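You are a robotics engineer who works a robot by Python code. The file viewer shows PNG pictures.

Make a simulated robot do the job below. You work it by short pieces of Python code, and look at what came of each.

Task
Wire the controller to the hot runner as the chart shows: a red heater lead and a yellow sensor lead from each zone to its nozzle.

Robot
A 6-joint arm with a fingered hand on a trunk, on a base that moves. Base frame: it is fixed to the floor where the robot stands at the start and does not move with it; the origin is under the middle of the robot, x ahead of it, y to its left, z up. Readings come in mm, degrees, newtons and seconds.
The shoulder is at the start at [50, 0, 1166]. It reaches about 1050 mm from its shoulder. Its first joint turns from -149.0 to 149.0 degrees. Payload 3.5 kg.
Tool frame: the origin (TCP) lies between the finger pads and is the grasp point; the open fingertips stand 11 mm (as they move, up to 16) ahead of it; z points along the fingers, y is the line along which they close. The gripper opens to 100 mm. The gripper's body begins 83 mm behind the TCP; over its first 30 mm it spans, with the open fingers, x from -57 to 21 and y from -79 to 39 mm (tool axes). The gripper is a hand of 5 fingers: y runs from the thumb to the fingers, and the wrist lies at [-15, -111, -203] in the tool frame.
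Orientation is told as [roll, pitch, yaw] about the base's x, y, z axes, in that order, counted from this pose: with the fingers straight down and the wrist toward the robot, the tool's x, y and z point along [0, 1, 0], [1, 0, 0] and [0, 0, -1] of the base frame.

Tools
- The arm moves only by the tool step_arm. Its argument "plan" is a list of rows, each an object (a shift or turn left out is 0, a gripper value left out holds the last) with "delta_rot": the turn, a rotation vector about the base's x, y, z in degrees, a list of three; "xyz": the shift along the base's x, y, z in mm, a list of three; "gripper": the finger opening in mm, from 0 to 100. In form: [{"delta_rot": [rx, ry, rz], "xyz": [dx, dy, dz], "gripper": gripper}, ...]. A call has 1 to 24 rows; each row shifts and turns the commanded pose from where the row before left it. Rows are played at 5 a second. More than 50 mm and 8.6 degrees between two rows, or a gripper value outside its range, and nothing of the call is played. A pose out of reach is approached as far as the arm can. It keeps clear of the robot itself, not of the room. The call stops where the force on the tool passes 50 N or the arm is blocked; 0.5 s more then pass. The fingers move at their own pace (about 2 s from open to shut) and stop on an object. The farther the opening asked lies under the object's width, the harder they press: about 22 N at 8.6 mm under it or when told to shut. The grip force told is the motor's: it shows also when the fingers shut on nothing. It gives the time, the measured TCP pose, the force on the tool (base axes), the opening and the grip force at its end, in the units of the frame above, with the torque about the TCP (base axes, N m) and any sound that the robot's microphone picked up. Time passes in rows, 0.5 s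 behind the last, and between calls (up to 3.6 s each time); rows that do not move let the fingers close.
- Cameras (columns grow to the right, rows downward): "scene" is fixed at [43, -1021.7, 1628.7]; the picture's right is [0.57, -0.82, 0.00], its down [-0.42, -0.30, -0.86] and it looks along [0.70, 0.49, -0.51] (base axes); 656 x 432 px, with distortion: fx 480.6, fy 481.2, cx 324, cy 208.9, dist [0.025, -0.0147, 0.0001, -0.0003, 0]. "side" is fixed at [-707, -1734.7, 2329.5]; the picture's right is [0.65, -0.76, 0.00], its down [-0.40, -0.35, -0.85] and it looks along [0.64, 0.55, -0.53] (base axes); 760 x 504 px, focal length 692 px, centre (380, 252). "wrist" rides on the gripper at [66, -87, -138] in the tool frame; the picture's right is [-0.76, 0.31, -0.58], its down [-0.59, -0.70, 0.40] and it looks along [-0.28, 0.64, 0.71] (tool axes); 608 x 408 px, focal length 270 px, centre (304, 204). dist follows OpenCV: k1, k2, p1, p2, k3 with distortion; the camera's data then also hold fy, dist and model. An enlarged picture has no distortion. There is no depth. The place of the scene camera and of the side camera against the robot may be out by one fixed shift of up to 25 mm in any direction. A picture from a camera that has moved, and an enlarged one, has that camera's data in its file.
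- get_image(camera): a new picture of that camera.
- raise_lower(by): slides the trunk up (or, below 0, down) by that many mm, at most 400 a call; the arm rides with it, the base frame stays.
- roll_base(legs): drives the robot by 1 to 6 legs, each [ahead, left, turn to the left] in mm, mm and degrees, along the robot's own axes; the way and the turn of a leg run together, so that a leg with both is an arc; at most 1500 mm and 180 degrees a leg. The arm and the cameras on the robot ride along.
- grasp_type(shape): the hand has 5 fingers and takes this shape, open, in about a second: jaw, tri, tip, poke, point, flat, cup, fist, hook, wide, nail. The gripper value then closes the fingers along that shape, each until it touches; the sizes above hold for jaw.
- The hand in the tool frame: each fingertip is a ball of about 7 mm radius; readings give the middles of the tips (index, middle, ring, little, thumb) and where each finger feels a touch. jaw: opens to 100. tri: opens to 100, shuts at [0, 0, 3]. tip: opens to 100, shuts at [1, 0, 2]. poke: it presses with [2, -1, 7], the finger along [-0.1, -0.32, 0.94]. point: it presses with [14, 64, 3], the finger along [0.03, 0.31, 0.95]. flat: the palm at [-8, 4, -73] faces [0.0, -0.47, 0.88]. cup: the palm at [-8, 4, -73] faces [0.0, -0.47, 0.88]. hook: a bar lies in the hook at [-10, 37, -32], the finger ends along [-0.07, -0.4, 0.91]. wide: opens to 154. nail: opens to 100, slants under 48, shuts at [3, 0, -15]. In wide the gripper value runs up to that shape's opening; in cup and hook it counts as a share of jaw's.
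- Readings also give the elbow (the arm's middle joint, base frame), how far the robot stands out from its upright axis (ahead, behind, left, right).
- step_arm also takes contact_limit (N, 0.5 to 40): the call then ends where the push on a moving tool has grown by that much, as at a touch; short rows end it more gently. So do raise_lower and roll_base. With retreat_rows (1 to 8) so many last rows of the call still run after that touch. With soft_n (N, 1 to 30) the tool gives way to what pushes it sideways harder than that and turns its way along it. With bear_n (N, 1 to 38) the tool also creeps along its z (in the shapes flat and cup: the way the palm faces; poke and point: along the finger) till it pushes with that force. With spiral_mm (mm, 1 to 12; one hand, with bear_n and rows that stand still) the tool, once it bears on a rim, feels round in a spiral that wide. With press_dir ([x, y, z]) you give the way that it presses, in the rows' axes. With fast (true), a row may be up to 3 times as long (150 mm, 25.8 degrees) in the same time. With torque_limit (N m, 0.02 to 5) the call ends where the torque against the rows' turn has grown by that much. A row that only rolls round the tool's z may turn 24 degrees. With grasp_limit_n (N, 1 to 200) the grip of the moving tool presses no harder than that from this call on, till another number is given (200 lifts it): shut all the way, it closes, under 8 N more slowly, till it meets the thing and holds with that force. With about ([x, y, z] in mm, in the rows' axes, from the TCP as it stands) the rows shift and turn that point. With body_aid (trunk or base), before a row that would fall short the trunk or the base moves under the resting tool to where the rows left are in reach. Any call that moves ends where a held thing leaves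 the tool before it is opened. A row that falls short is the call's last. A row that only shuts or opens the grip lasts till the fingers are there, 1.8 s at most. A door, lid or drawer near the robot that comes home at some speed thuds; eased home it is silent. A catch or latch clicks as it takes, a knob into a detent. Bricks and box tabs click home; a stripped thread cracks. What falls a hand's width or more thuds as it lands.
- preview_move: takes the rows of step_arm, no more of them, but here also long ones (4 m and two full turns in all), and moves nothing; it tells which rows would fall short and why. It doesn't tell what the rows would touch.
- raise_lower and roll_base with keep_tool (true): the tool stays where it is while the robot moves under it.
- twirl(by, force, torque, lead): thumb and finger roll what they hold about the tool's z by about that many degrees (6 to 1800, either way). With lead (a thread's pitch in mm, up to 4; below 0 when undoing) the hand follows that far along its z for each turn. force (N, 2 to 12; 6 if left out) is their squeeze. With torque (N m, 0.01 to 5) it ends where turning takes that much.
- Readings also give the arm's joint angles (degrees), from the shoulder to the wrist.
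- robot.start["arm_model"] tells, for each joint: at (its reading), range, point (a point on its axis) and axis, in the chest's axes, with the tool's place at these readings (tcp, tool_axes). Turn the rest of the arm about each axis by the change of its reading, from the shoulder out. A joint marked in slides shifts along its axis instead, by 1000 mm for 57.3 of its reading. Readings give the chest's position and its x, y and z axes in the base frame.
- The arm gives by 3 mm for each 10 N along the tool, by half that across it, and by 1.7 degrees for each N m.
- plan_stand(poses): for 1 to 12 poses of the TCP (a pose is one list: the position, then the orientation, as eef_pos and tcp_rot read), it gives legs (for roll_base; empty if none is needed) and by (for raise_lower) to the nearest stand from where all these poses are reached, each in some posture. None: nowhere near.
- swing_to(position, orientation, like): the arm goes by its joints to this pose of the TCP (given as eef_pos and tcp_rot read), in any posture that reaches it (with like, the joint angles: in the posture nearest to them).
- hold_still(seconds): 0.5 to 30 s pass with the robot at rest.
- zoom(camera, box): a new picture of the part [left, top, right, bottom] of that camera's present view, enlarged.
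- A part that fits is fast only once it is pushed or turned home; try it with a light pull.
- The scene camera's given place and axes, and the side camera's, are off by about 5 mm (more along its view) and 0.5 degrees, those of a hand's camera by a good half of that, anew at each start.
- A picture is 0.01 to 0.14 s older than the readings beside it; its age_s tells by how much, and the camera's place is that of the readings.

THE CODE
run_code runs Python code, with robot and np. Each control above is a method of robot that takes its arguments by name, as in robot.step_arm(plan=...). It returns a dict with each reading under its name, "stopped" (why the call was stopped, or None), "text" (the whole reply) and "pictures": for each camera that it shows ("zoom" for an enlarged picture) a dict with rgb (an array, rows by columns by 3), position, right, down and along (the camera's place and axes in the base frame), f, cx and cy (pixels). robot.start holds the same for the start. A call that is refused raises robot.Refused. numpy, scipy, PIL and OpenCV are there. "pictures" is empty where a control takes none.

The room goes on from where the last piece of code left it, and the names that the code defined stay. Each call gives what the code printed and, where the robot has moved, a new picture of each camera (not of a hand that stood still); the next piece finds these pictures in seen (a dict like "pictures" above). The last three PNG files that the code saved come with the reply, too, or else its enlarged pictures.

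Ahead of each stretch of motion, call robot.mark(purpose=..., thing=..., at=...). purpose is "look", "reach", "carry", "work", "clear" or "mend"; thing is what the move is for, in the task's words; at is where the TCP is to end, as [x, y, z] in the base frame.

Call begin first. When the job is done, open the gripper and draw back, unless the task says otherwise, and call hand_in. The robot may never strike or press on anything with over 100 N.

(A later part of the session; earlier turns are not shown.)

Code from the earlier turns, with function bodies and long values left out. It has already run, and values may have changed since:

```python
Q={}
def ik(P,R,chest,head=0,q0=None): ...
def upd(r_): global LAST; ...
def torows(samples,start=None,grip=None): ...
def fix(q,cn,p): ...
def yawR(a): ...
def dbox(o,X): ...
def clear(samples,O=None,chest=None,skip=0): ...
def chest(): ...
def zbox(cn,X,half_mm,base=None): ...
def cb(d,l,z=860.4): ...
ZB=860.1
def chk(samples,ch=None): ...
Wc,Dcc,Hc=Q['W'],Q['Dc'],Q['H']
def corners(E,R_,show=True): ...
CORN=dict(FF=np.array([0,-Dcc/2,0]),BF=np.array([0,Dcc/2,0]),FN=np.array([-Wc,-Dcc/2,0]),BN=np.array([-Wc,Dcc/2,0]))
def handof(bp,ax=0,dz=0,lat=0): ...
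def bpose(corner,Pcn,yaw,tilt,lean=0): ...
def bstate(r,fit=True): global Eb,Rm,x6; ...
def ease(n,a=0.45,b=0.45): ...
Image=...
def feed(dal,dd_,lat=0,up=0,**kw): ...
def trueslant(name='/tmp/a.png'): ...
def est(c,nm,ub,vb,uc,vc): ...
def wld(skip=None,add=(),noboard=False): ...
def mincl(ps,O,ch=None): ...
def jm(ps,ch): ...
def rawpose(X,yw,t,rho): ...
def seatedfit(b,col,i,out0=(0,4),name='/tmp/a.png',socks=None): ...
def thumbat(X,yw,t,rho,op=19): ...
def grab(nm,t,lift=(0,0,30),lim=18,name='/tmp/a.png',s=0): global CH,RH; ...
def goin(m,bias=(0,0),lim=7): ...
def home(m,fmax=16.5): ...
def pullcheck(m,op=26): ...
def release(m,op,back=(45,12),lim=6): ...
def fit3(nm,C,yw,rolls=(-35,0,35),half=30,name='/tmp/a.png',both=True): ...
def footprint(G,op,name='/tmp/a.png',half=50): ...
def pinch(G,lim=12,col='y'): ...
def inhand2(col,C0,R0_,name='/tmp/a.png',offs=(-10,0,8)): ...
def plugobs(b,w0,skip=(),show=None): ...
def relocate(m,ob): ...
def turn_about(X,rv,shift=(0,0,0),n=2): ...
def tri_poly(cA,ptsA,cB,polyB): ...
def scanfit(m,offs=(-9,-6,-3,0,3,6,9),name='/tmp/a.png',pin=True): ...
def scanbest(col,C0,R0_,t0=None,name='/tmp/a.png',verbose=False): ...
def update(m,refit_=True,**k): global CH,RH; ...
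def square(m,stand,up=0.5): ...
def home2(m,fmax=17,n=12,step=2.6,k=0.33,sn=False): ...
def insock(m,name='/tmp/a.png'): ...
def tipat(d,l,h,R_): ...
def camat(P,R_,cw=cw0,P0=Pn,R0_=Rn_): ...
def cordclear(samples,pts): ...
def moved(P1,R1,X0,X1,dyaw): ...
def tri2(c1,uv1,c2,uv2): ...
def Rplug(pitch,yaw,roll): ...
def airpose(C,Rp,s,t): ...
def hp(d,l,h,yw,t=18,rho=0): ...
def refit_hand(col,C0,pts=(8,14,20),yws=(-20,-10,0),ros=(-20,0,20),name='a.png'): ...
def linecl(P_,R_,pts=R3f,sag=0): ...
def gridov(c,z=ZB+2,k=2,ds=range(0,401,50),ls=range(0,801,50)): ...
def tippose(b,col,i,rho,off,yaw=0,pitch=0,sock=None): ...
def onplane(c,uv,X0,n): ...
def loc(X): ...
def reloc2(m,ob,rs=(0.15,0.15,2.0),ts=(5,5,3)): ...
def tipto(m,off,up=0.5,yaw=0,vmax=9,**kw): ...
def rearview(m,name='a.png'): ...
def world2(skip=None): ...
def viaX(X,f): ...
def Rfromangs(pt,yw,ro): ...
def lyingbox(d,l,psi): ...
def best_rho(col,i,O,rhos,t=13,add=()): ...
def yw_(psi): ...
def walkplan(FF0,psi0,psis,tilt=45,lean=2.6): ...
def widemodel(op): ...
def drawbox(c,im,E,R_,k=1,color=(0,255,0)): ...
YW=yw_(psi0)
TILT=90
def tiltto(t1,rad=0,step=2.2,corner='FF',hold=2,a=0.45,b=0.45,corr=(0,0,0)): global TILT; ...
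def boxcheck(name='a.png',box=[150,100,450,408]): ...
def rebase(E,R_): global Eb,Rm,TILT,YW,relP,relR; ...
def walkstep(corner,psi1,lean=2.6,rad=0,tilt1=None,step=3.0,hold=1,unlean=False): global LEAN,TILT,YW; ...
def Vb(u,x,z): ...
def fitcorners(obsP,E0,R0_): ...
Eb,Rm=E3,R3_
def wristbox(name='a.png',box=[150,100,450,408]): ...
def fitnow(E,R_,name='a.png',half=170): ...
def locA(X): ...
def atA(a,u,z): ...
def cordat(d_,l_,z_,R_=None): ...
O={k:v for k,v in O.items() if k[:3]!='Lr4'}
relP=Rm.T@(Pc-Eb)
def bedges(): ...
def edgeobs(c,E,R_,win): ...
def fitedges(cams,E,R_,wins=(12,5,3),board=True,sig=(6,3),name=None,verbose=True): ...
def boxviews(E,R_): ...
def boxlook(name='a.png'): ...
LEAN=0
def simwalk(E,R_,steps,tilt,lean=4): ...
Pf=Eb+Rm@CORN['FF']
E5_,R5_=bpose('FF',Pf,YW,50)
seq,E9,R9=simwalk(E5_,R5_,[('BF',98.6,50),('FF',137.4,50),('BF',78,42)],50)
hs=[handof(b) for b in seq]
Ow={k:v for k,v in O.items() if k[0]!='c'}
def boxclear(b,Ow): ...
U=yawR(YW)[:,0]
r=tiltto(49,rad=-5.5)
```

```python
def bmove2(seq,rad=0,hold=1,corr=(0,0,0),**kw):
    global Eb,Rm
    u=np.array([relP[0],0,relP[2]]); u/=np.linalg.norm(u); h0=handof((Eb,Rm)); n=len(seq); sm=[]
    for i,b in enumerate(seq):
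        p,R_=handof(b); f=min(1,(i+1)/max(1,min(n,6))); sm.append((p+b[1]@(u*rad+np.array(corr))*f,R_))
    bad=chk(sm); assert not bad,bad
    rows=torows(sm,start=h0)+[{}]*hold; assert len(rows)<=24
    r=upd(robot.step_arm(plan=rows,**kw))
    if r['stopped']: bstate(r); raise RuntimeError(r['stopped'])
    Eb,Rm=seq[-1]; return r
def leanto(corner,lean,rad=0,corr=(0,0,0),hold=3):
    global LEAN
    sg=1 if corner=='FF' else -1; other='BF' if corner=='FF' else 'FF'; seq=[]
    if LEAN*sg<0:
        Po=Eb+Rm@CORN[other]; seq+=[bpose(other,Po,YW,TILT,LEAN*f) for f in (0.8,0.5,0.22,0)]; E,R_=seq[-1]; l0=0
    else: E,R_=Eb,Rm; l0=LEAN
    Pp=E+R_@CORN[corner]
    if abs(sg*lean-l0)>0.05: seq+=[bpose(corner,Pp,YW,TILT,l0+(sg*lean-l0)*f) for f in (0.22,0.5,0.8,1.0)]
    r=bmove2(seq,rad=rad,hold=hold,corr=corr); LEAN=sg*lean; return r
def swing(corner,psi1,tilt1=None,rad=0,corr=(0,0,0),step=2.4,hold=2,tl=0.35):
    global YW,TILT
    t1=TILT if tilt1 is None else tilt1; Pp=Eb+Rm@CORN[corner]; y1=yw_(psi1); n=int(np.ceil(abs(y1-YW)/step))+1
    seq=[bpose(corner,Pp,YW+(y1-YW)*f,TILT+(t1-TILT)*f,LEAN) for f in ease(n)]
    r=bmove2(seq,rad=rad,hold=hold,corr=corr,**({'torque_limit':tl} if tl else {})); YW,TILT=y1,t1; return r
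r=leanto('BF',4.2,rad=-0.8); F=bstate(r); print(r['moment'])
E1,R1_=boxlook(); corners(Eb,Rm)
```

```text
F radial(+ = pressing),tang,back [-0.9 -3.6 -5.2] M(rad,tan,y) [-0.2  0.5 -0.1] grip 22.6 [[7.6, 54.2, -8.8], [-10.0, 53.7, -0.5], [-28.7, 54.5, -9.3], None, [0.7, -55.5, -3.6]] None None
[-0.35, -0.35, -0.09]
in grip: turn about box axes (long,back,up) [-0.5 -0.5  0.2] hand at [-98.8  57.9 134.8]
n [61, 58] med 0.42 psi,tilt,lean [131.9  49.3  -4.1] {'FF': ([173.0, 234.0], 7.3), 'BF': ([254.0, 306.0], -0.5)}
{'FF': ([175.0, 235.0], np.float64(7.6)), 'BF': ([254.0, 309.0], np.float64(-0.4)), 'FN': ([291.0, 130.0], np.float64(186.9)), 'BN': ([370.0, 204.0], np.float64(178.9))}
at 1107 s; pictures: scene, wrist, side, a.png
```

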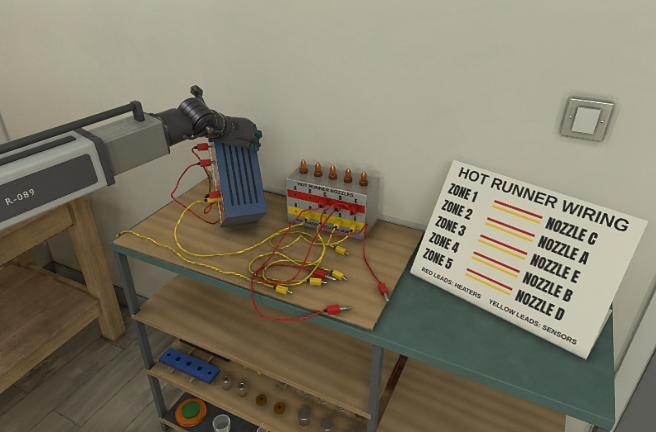

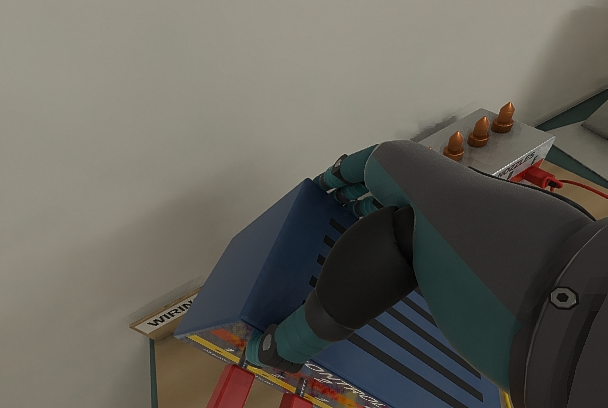

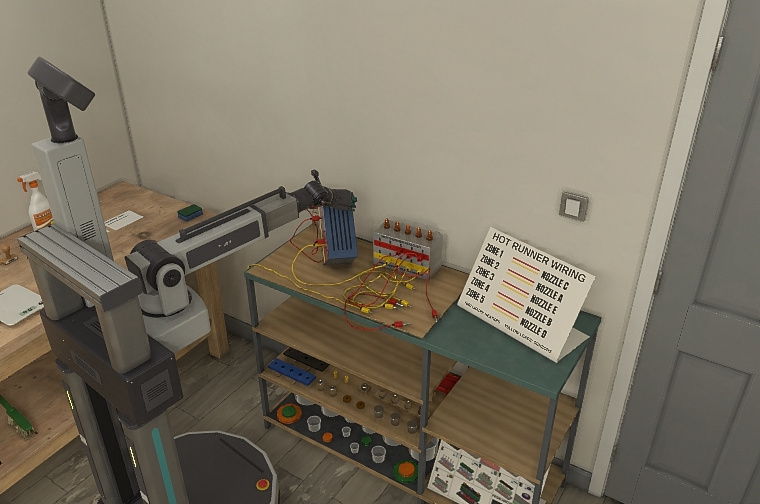

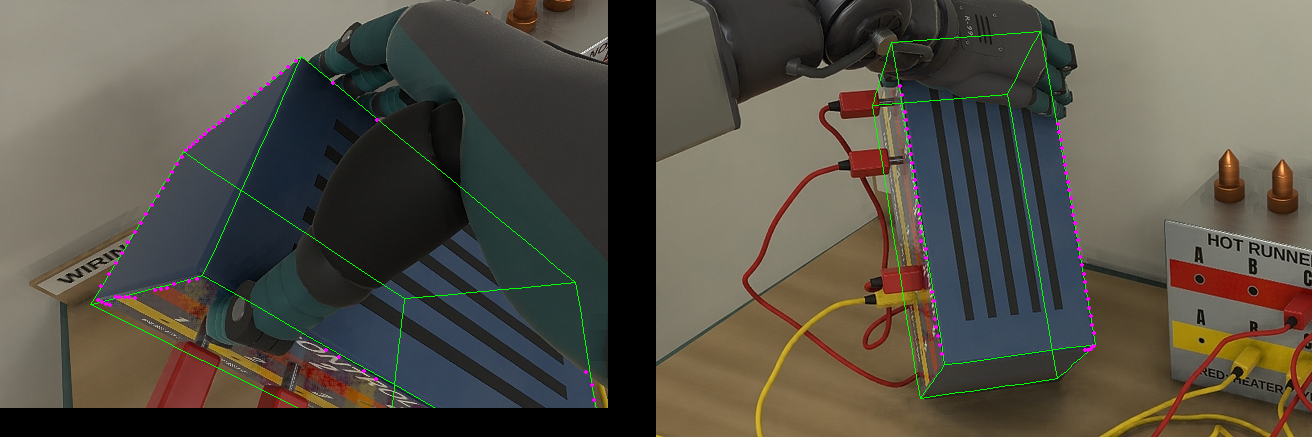

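```python
r=swing('BF',116,rad=-0.7); F=bstate(r); print(r['moment'])
E1,R1_=boxlook(); _=corners(Eb,Rm)
```

```text
F radial(+ = pressing),tang,back [-0.  -4.  -5.1] M(rad,tan,y) [-0.2  0.6 -0.1] grip 21.6 [[7.7, 53.2, -9.1], [-9.8, 54.1, -1.8], [-27.7, 54.6, -9.5], None, [1.9, -55.9, -4.4]] None None
[-0.25, -0.57, -0.09]
in grip: turn about box axes (long,back,up) [-0.4 -0.2  0.1] hand at [-98.4  57.7 135.3]
n [64, 42] med 0.25 psi,tilt,lean [116.1  49.2  -3.6] {'FF': ([155.0, 260.0], 6.9), 'BF': ([253.0, 308.0], 0.0)}
{'FF': ([157.0, 262.0], np.float64(7.6)), 'BF': ([254.0, 309.0], np.float64(-0.4)), 'FN': ([237.0, 127.0], np.float64(186.9)), 'BN': ([335.0, 175.0], np.float64(178.9))}
at 1110 s; pictures: scene, wrist, side, a.png
```

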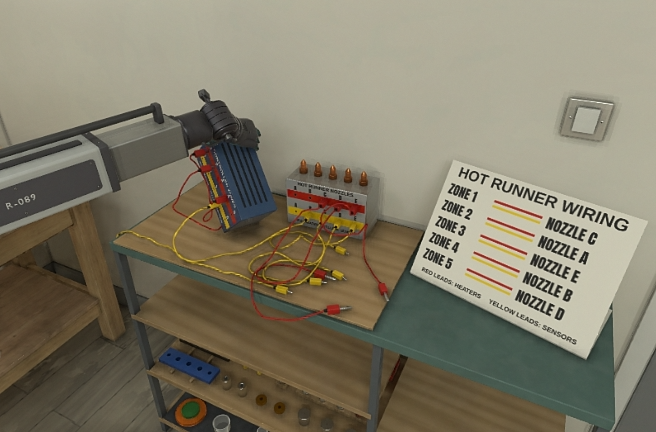

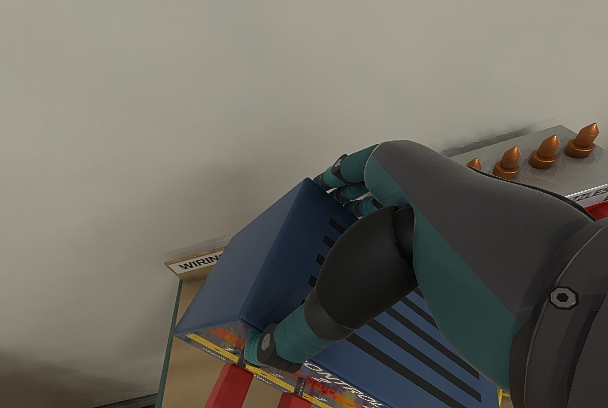

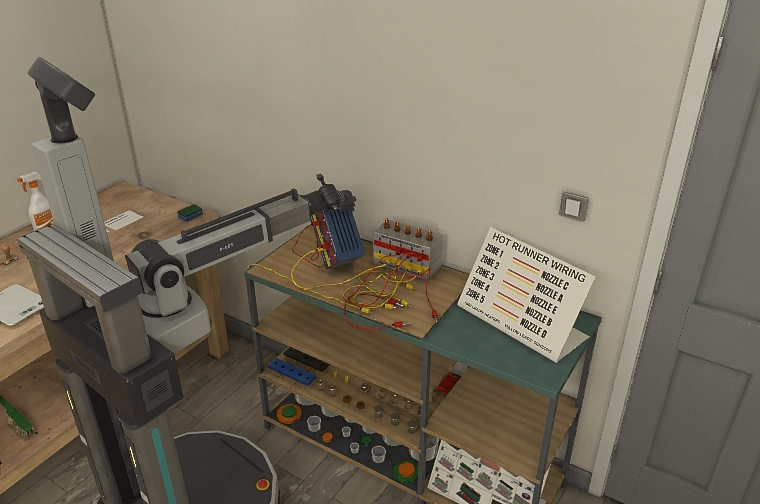

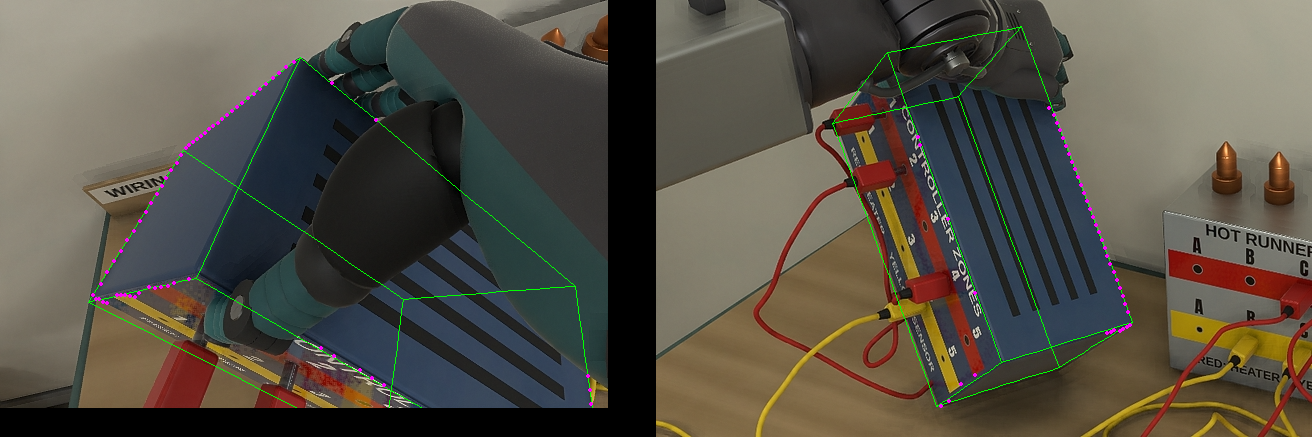

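```python
r=swing('BF',98.6,rad=-0.5); F=bstate(r); print(r['moment'],r['fingertips'])
E1,R1_=boxlook(); _=corners(Eb,Rm)
cz=fix(Q,'scene',zbox('scene',cb(190,290,ZB+40),200)); Image.fromarray(gridov(cz,k=2)).save('b.png')
```

```text
F radial(+ = pressing),tang,back [ 0.5 -4.5 -6.5] M(rad,tan,y) [-0.2  0.6  0. ] grip 21.5 [[7.8, 55.3, -8.5], [-10.4, 54.5, -2.5], [-27.4, 54.3, -9.1], None, [2.1, -55.7, -5.0]] None None
[0.03, -0.6, -0.1] [[6.7, 61.1, -1.8], [-10.3, 58.8, 3.0], [-27.4, 62.4, -1.8], [-43.5, 51.2, -19.2], [2.1, -59.7, 3.4]]
in grip: turn about box axes (long,back,up) [-0.3 -0.6  0. ] hand at [-98.4  57.2 135.8]
n [66, 33] med 0.26 psi,tilt,lean [98.3 48.8 -3.4] {'FF': ([145.0, 293.0], 5.7), 'BF': ([253.0, 309.0], -0.8)}
{'FF': ([147.0, 293.0], np.float64(7.6)), 'BF': ([254.0, 309.0], np.float64(-0.4)), 'FN': ([183.0, 141.0], np.float64(186.9)), 'BN': ([291.0, 157.0], np.float64(178.9))}
at 1112 s; pictures: scene, wrist, side, a.png, b.png
```

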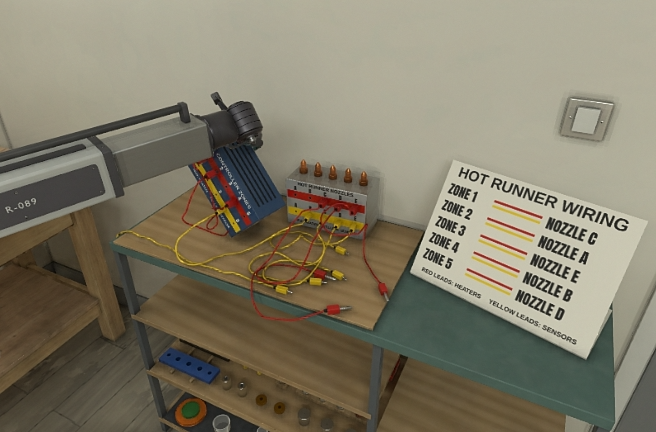

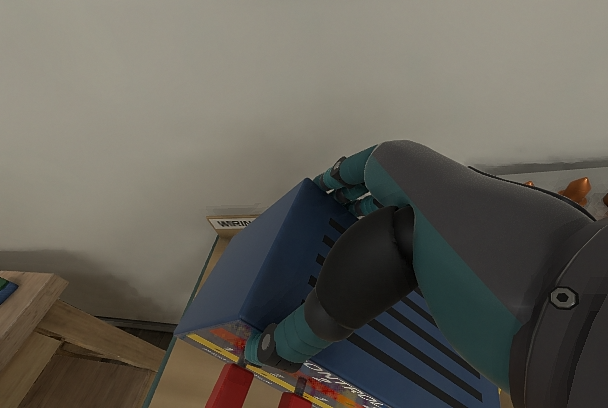

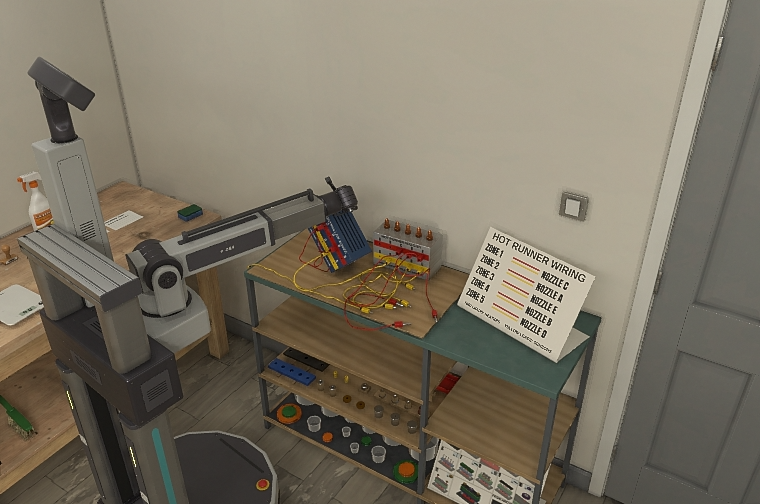

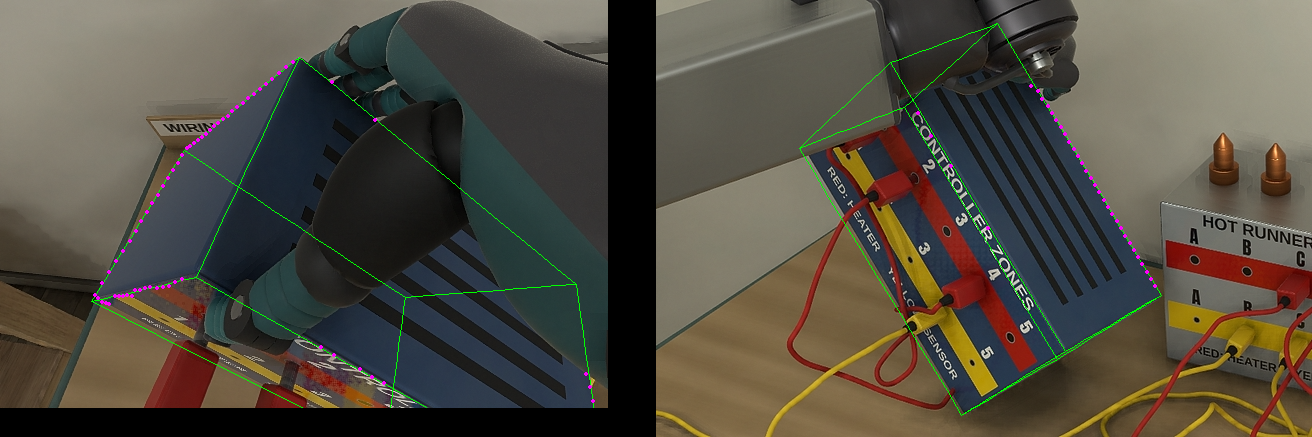

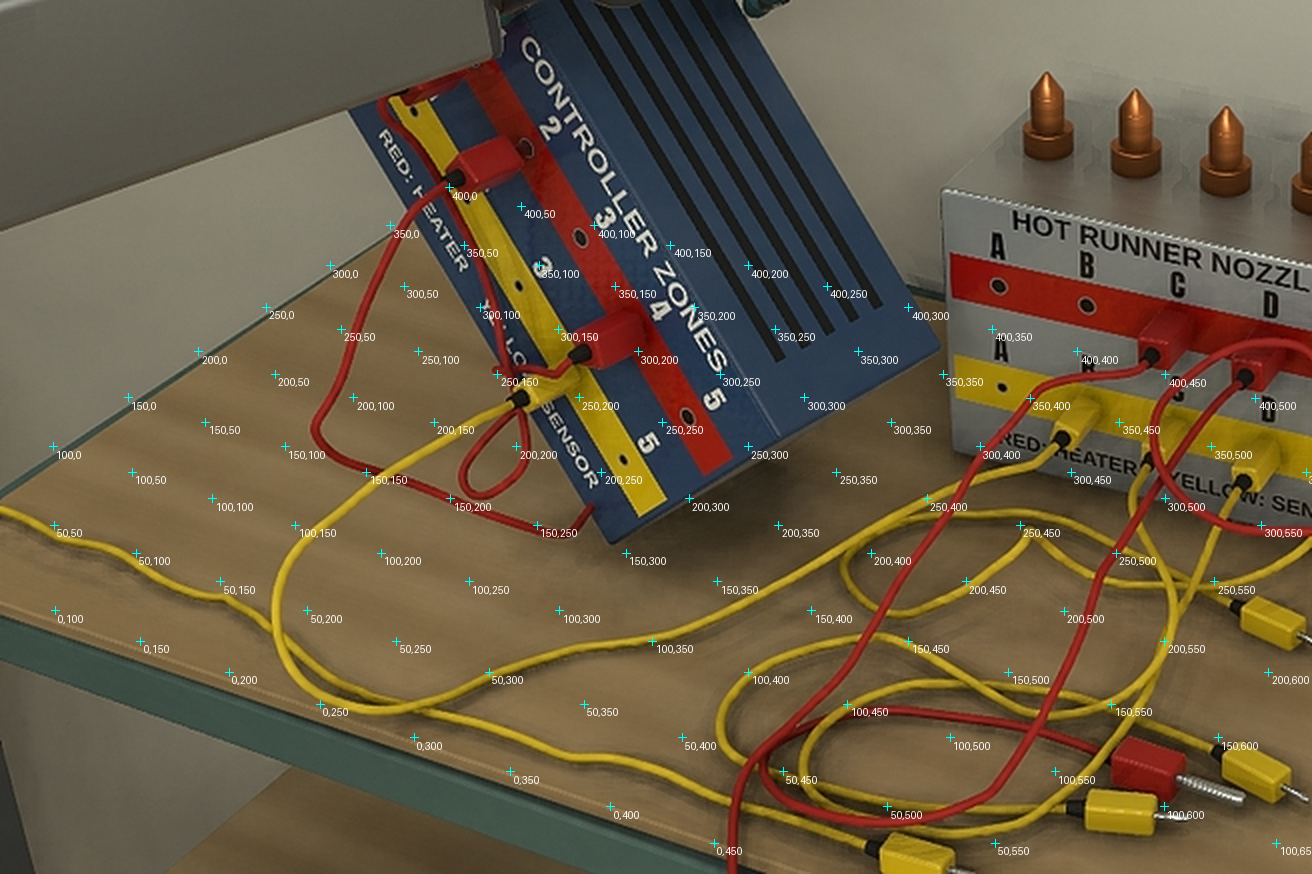

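```python
r=leanto('FF',4.3,rad=-0.5); F=bstate(r); print(r['moment'],r['fingertips'])
E1,R1_=boxlook(); _=corners(Eb,Rm)
```

```text
F radial(+ = pressing),tang,back [ 2.2 -3.8  8.6] M(rad,tan,y) [0.2 0.1 0. ] grip 21.6 [[7.9, 56.2, -8.7], [-9.8, 55.9, -5.1], [-27.6, 56.0, -8.6], None, [1.5, -53.6, -0.3]] None None
[-0.01, -0.09, 0.24] [[7.0, 62.6, -3.4], [-10.8, 60.7, 2.9], [-27.5, 63.1, -2.4], [-43.5, 51.2, -19.2], [2.2, -57.6, 3.3]]
in grip: turn about box axes (long,back,up) [-1.  -0.8 -0.4] hand at [-98.2  55.8 135.6]
n [68, 44] med 0.17 psi,tilt,lean [98.  48.8  3.3] {'FF': ([142.0, 294.0], -0.3), 'BF': ([250.0, 309.0], 5.9)}
{'FF': ([147.0, 293.0], np.float64(-0.4)), 'BF': ([254.0, 309.0], np.float64(7.8)), 'FN': ([157.0, 137.0], np.float64(178.9)), 'BN': ([264.0, 153.0], np.float64(187.0))}
at 1115 s; pictures: scene, wrist, side, a.png
```

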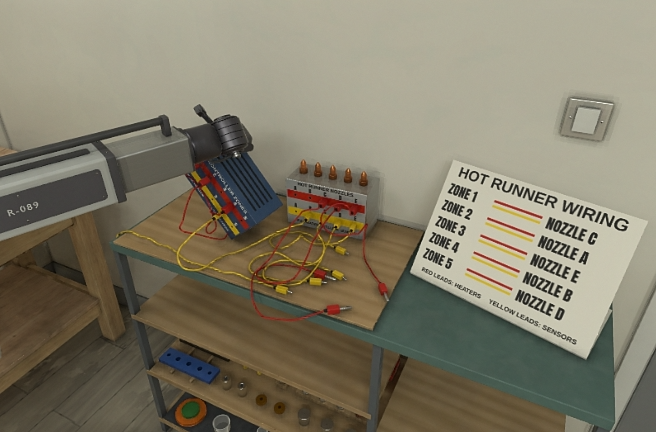

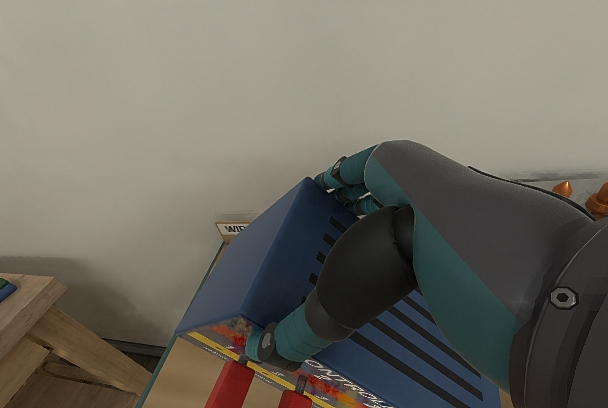

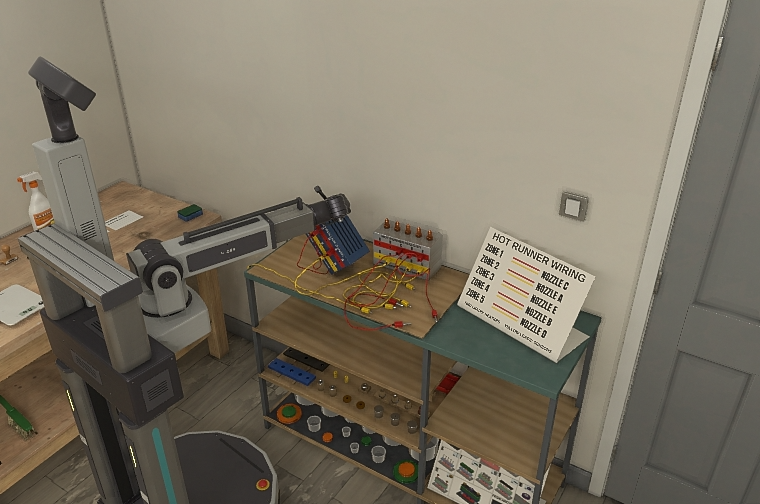

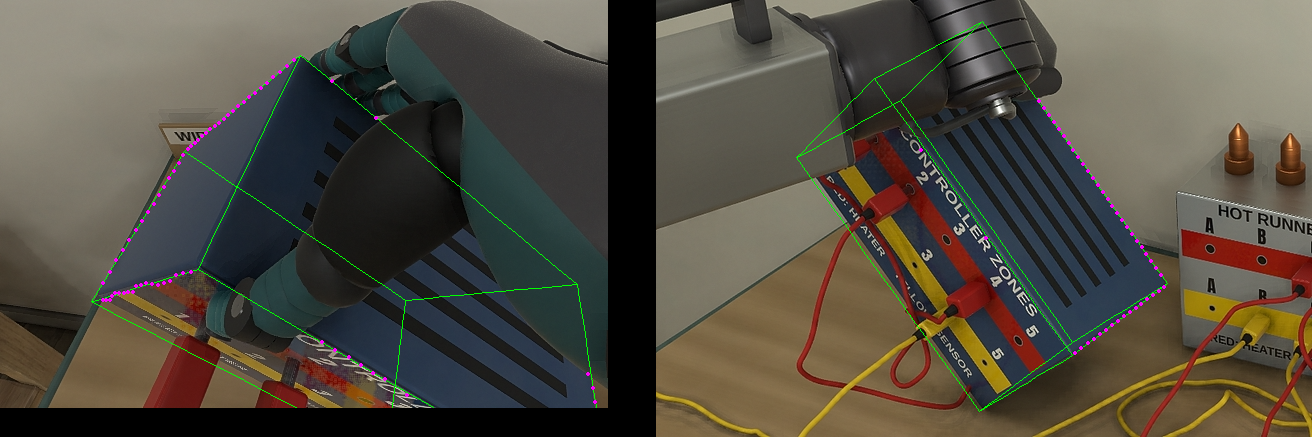

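```python
r=swing('FF',117); F=bstate(r); print(r['moment'],r['fingertips'])
E1,R1_=boxlook(); _=corners(Eb,Rm)
```

```text
F radial(+ = pressing),tang,back [ 3.3 -4.1  8. ] M(rad,tan,y) [ 0.2 -0.1  0. ] grip 22.2 [[8.0, 56.2, -7.6], [-10.2, 55.4, -5.0], [-27.1, 56.2, -8.1], None, [2.2, -54.1, -0.4]] None None
[0.02, 0.08, 0.16] [[7.0, 62.6, -3.4], [-9.8, 61.0, 2.7], [-27.5, 63.1, -2.4], [-43.5, 51.2, -19.2], [2.2, -57.6, 3.3]]
in grip: turn about box axes (long,back,up) [-0.6 -0.9 -0.3] hand at [-98.   55.8 135.9]
n [66, 34] med 0.32 psi,tilt,lean [116.3  49.2   3.5] {'FF': ([145.0, 293.0], -0.2), 'BF': ([242.0, 341.0], 6.5)}
{'FF': ([147.0, 293.0], np.float64(-0.4)), 'BF': ([243.0, 343.0], np.float64(7.8)), 'FN': ([205.0, 148.0], np.float64(178.9)), 'BN': ([302.0, 197.0], np.float64(187.0))}
at 1117 s; pictures: scene, wrist, side, a.png
```

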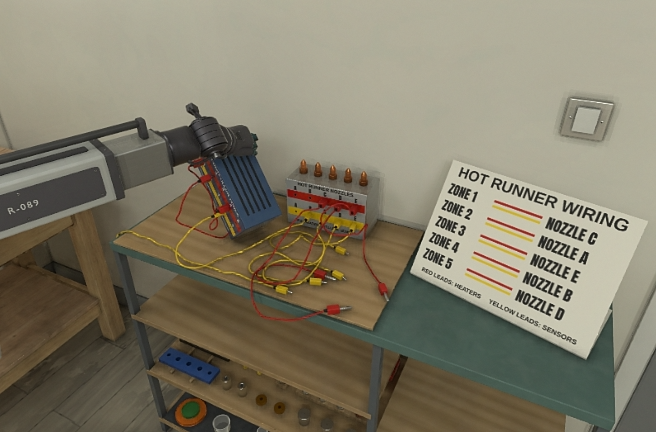

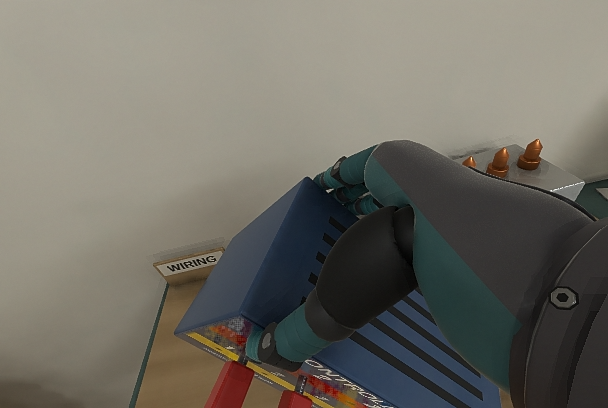

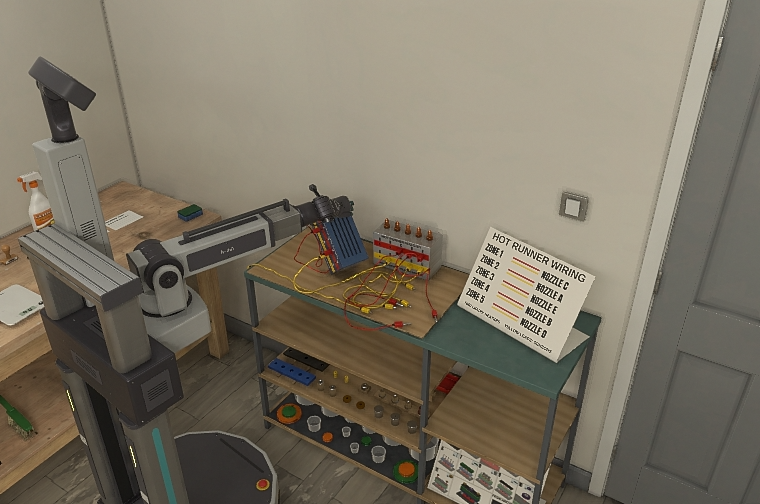

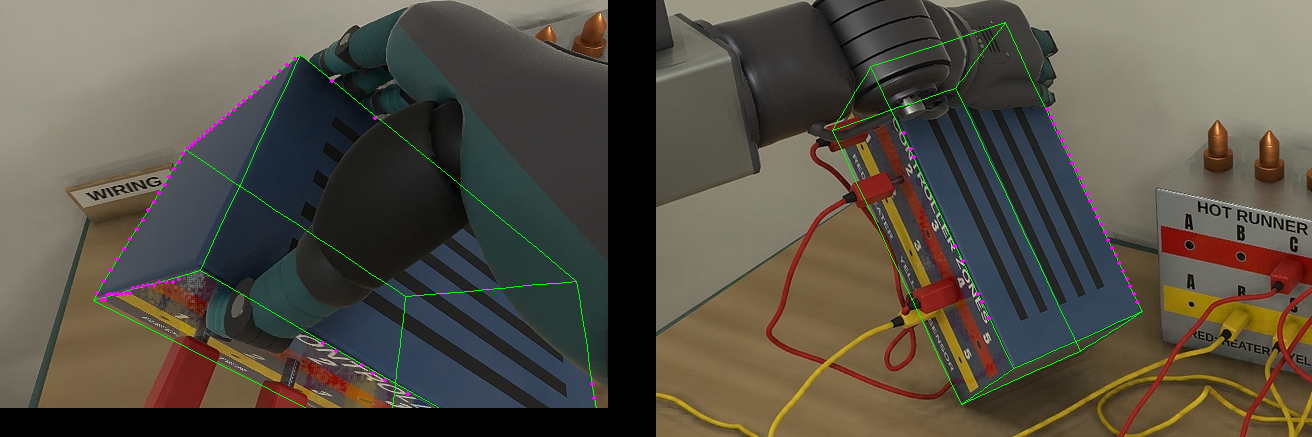

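```python
r=swing('FF',137.6,rad=0.3); F=bstate(r); print(r['moment'],r['fingertips'])
E1,R1_=boxlook(); _=corners(Eb,Rm)
cz=fix(Q,'scene',zbox('scene',cb(200,350,ZB+30),130)); im=Image.fromarray(gridov(cz,k=2)); drawbox(cz,im,E1,R1_,k=2); im.save('b.png')
```

```text
F radial(+ = pressing),tang,back [ 2.4 -4.   8. ] M(rad,tan,y) [ 0.1 -0.1  0. ] grip 21.8 [[8.1, 56.0, -7.1], [-10.1, 56.3, -5.0], [-26.8, 55.3, -8.1], None, [1.5, -54.5, 0.1]] None None
[0.08, 0.08, 0.09] [[8.3, 62.1, -3.0], [-9.9, 60.1, 2.5], [-27.5, 63.1, -2.4], [-43.5, 51.2, -19.2], [1.8, -58.6, 3.4]]
in grip: turn about box axes (long,back,up) [-0.6 -1.1 -0.2] hand at [-98.1  56.  136.1]
n [68, 61] med 0.23 psi,tilt,lean [136.9  48.8   3.2] {'FF': ([145.0, 293.0], -0.3), 'BF': ([219.0, 373.0], 5.8)}
{'FF': ([147.0, 293.0], np.float64(-0.4)), 'BF': ([220.0, 373.0], np.float64(7.8)), 'FN': ([253.0, 178.0], np.float64(178.9)), 'BN': ([326.0, 258.0], np.float64(187.0))}
at 1120 s; pictures: scene, wrist, side, a.png, b.png
```

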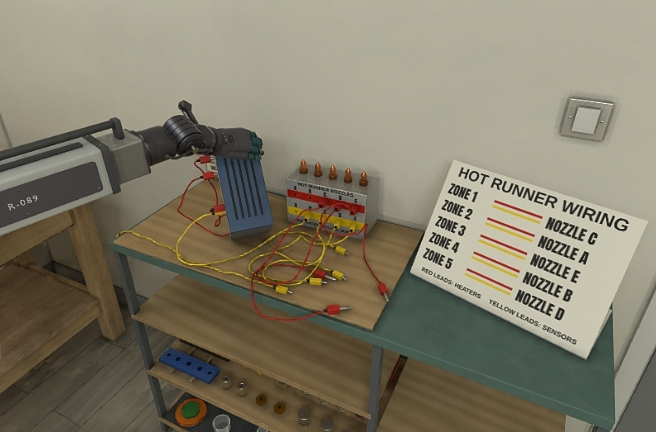

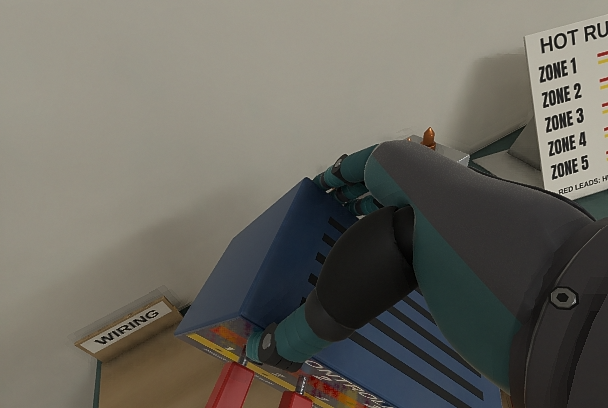

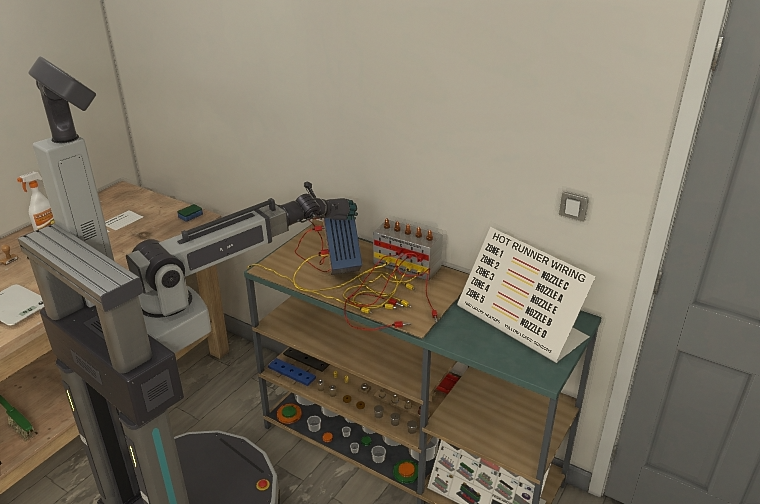

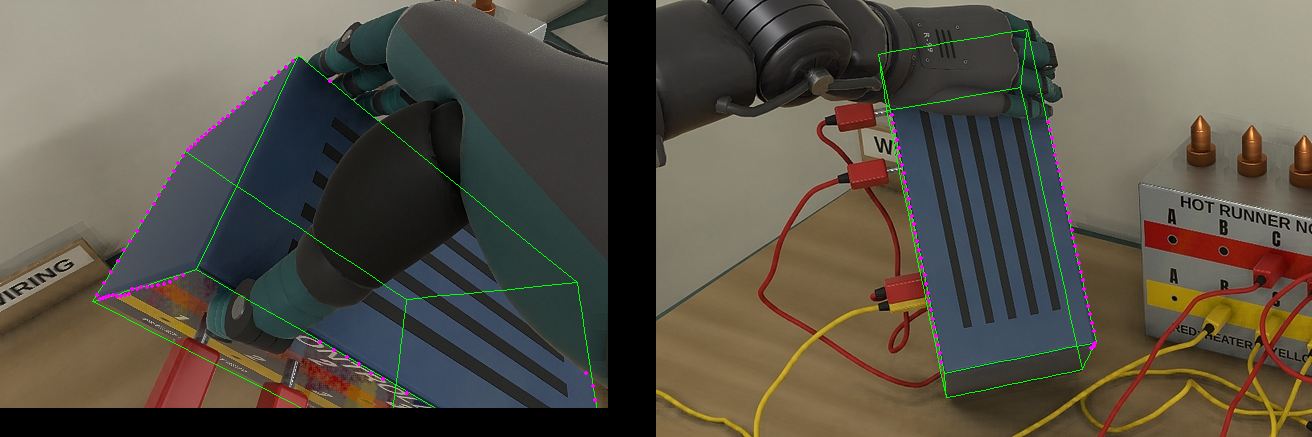

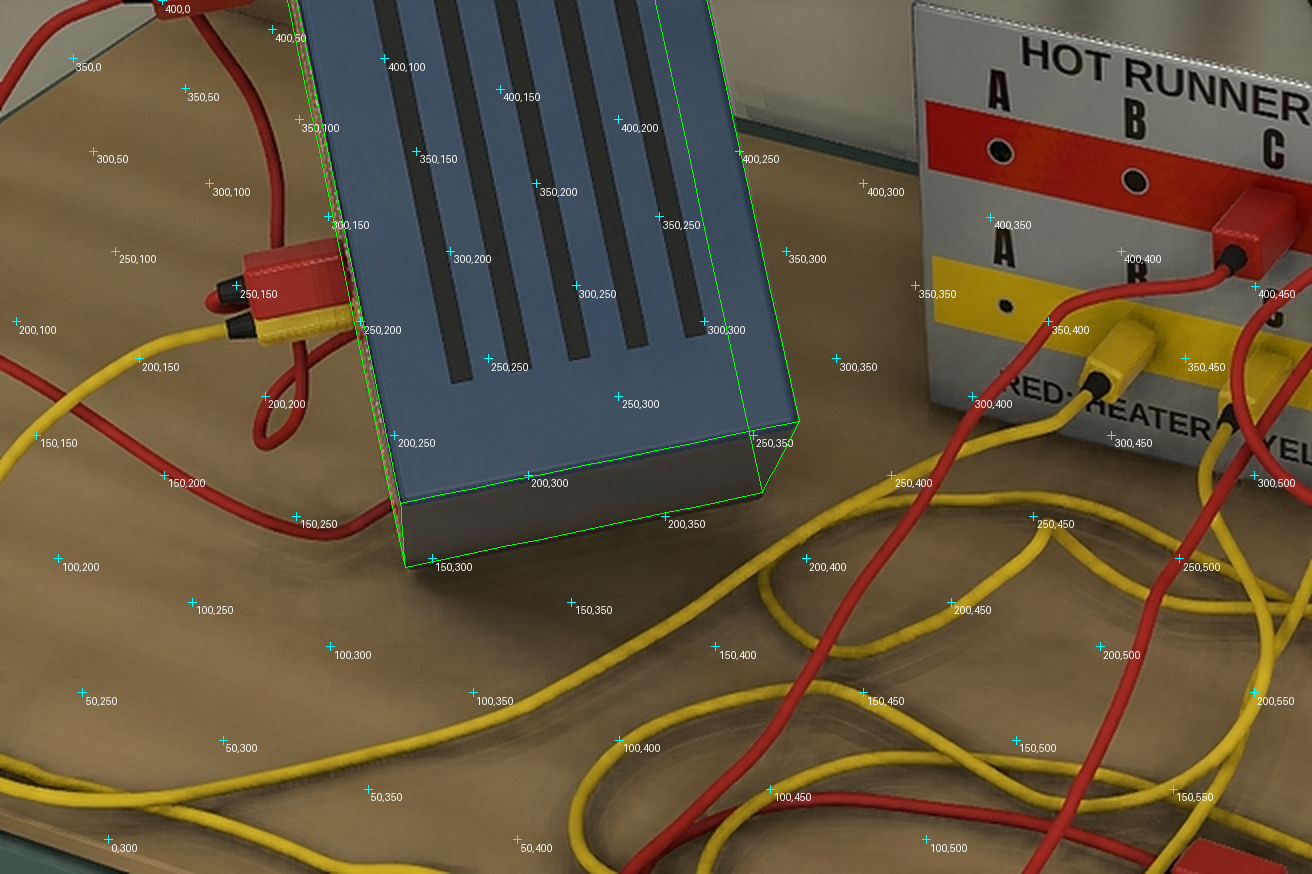

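```python
r=leanto('BF',4.3,rad=0); F=bstate(r); print(r['moment'],r['fingertips'])
E1,R1_=boxlook(); _=corners(Eb,Rm)
```

```text
F radial(+ = pressing),tang,back [ 2.5 -4.1 -6.3] M(rad,tan,y) [-0.1  0.4  0. ] grip 22.2 [[7.6, 54.3, -7.0], [-9.2, 54.5, -4.4], [-27.4, 53.7, -7.9], None, [2.1, -56.0, -3.2]] None None
[-0.24, -0.33, -0.09] [[7.6, 60.4, -2.3], [-8.7, 58.9, 3.2], [-25.6, 62.1, -2.1], [-43.5, 51.2, -19.2], [1.5, -59.9, 2.1]]
in grip: turn about box axes (long,back,up) [-0.8 -1.3  0.3] hand at [-97.7  57.6 136.5]
n [63, 60] med 0.25 psi,tilt,lean [137.   48.5  -4.2] {'FF': ([144.0, 294.0], 7.4), 'BF': ([218.0, 374.0], -0.6)}
{'FF': ([147.0, 293.0], np.float64(7.8)), 'BF': ([220.0, 374.0], np.float64(-0.4)), 'FN': ([271.0, 198.0], np.float64(187.0)), 'BN': ([345.0, 278.0], np.float64(178.9))}
at 1123 s; pictures: scene, wrist, side, a.png
```

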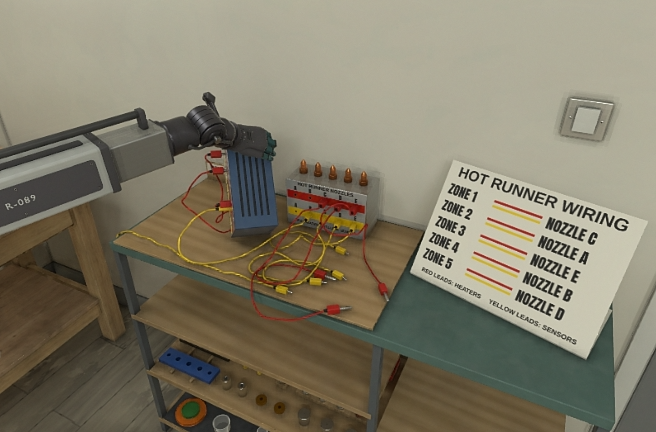

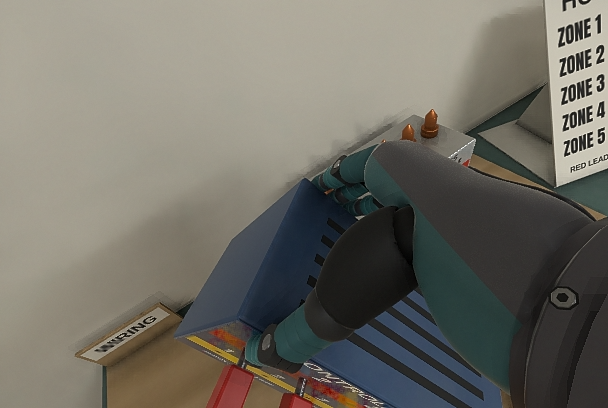

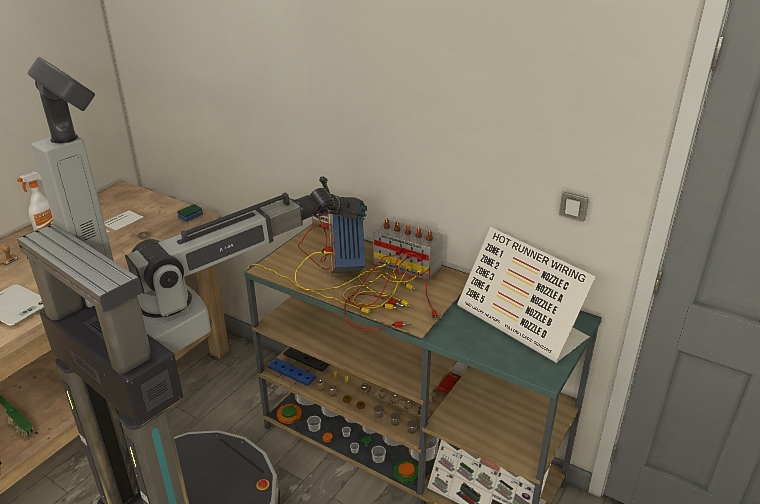

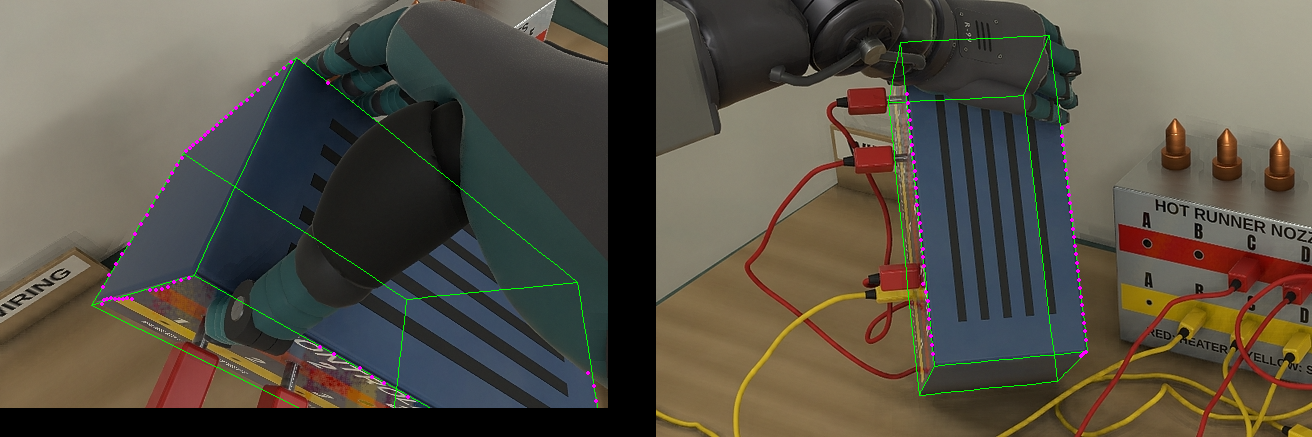

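```python
r=swing('BF',118,rad=-0.9,step=2.8,hold=1); F=bstate(r); print(r['moment'],r['fingertips'])
E1,R1_=boxlook(None)
lag=(8.65-np.degrees(np.arctan2(R1_[1,1],R1_[0,1]))+90)-118; assert abs(lag)<2 and (E1+R1_@CORN['FF'])[2]-ZB>4.5
r=swing('BF',99,rad=-0.3,step=2.8); F=bstate(r); print(r['moment'],r['fingertips'])
E1,R1_=boxlook(); _=corners(Eb,Rm)
cz=fix(Q,'scene',zbox('scene',cb(140,360,ZB+30),130)); im=Image.fromarray(gridov(cz,k=2)); drawbox(cz,im,E1,R1_,k=2); im.save('b.png')
```

```text
F radial(+ = pressing),tang,back [ 4.1 -4.4 -6.2] M(rad,tan,y) [-0.3  0.5 -0. ] grip 22.3 [[8.3, 55.1, -6.8], [-10.0, 54.2, -4.9], [-27.5, 53.5, -8.3], None, [2.7, -56.4, -2.9]] None None
[-0.2, -0.48, -0.19] [[7.6, 60.4, -2.3], [-9.4, 59.7, 3.3], [-26.9, 61.4, -1.7], [-43.5, 51.2, -19.2], [3.1, -59.8, 2.7]]
in grip: turn about box axes (long,back,up) [-0.2 -1.1 -0.2] hand at [-97.3  57.3 137. ]
n [64, 40] med 0.29 psi,tilt,lean [118.2  48.7  -3.6] {'FF': ([124.0, 322.0], 7.1), 'BF': ([220.0, 373.0], 0.2)}
F radial(+ = pressing),tang,back [ 3.1 -4.8 -6.7] M(rad,tan,y) [-0.2  0.3 -0. ] grip 22.2 [[8.4, 54.7, -6.7], [-10.8, 53.9, -5.2], [-27.1, 54.5, -6.5], None, [2.2, -55.8, -2.5]] None None
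[-0.02, -0.36, -0.15] [[7.6, 60.4, -2.3], [-9.4, 59.7, 3.3], [-26.9, 61.4, -1.7], [-43.5, 51.2, -19.2], [2.2, -59.8, 2.5]]
in grip: turn about box axes (long,back,up) [-0.2 -1.1  0.1] hand at [-97.4  57.3 137. ]
n [67, 47] med 0.18 psi,tilt,lean [99.3 48.5 -3.4] {'FF': ([111.0, 357.0], 6.1), 'BF': ([219.0, 374.0], -0.4)}
{'FF': ([113.0, 357.0], np.float64(7.8)), 'BF': ([220.0, 374.0], np.float64(-0.4)), 'FN': ([150.0, 204.0], np.float64(187.0)), 'BN': ([258.0, 221.0], np.float64(178.9))}
at 1128 s; pictures: scene, wrist, side, a.png, b.png
```

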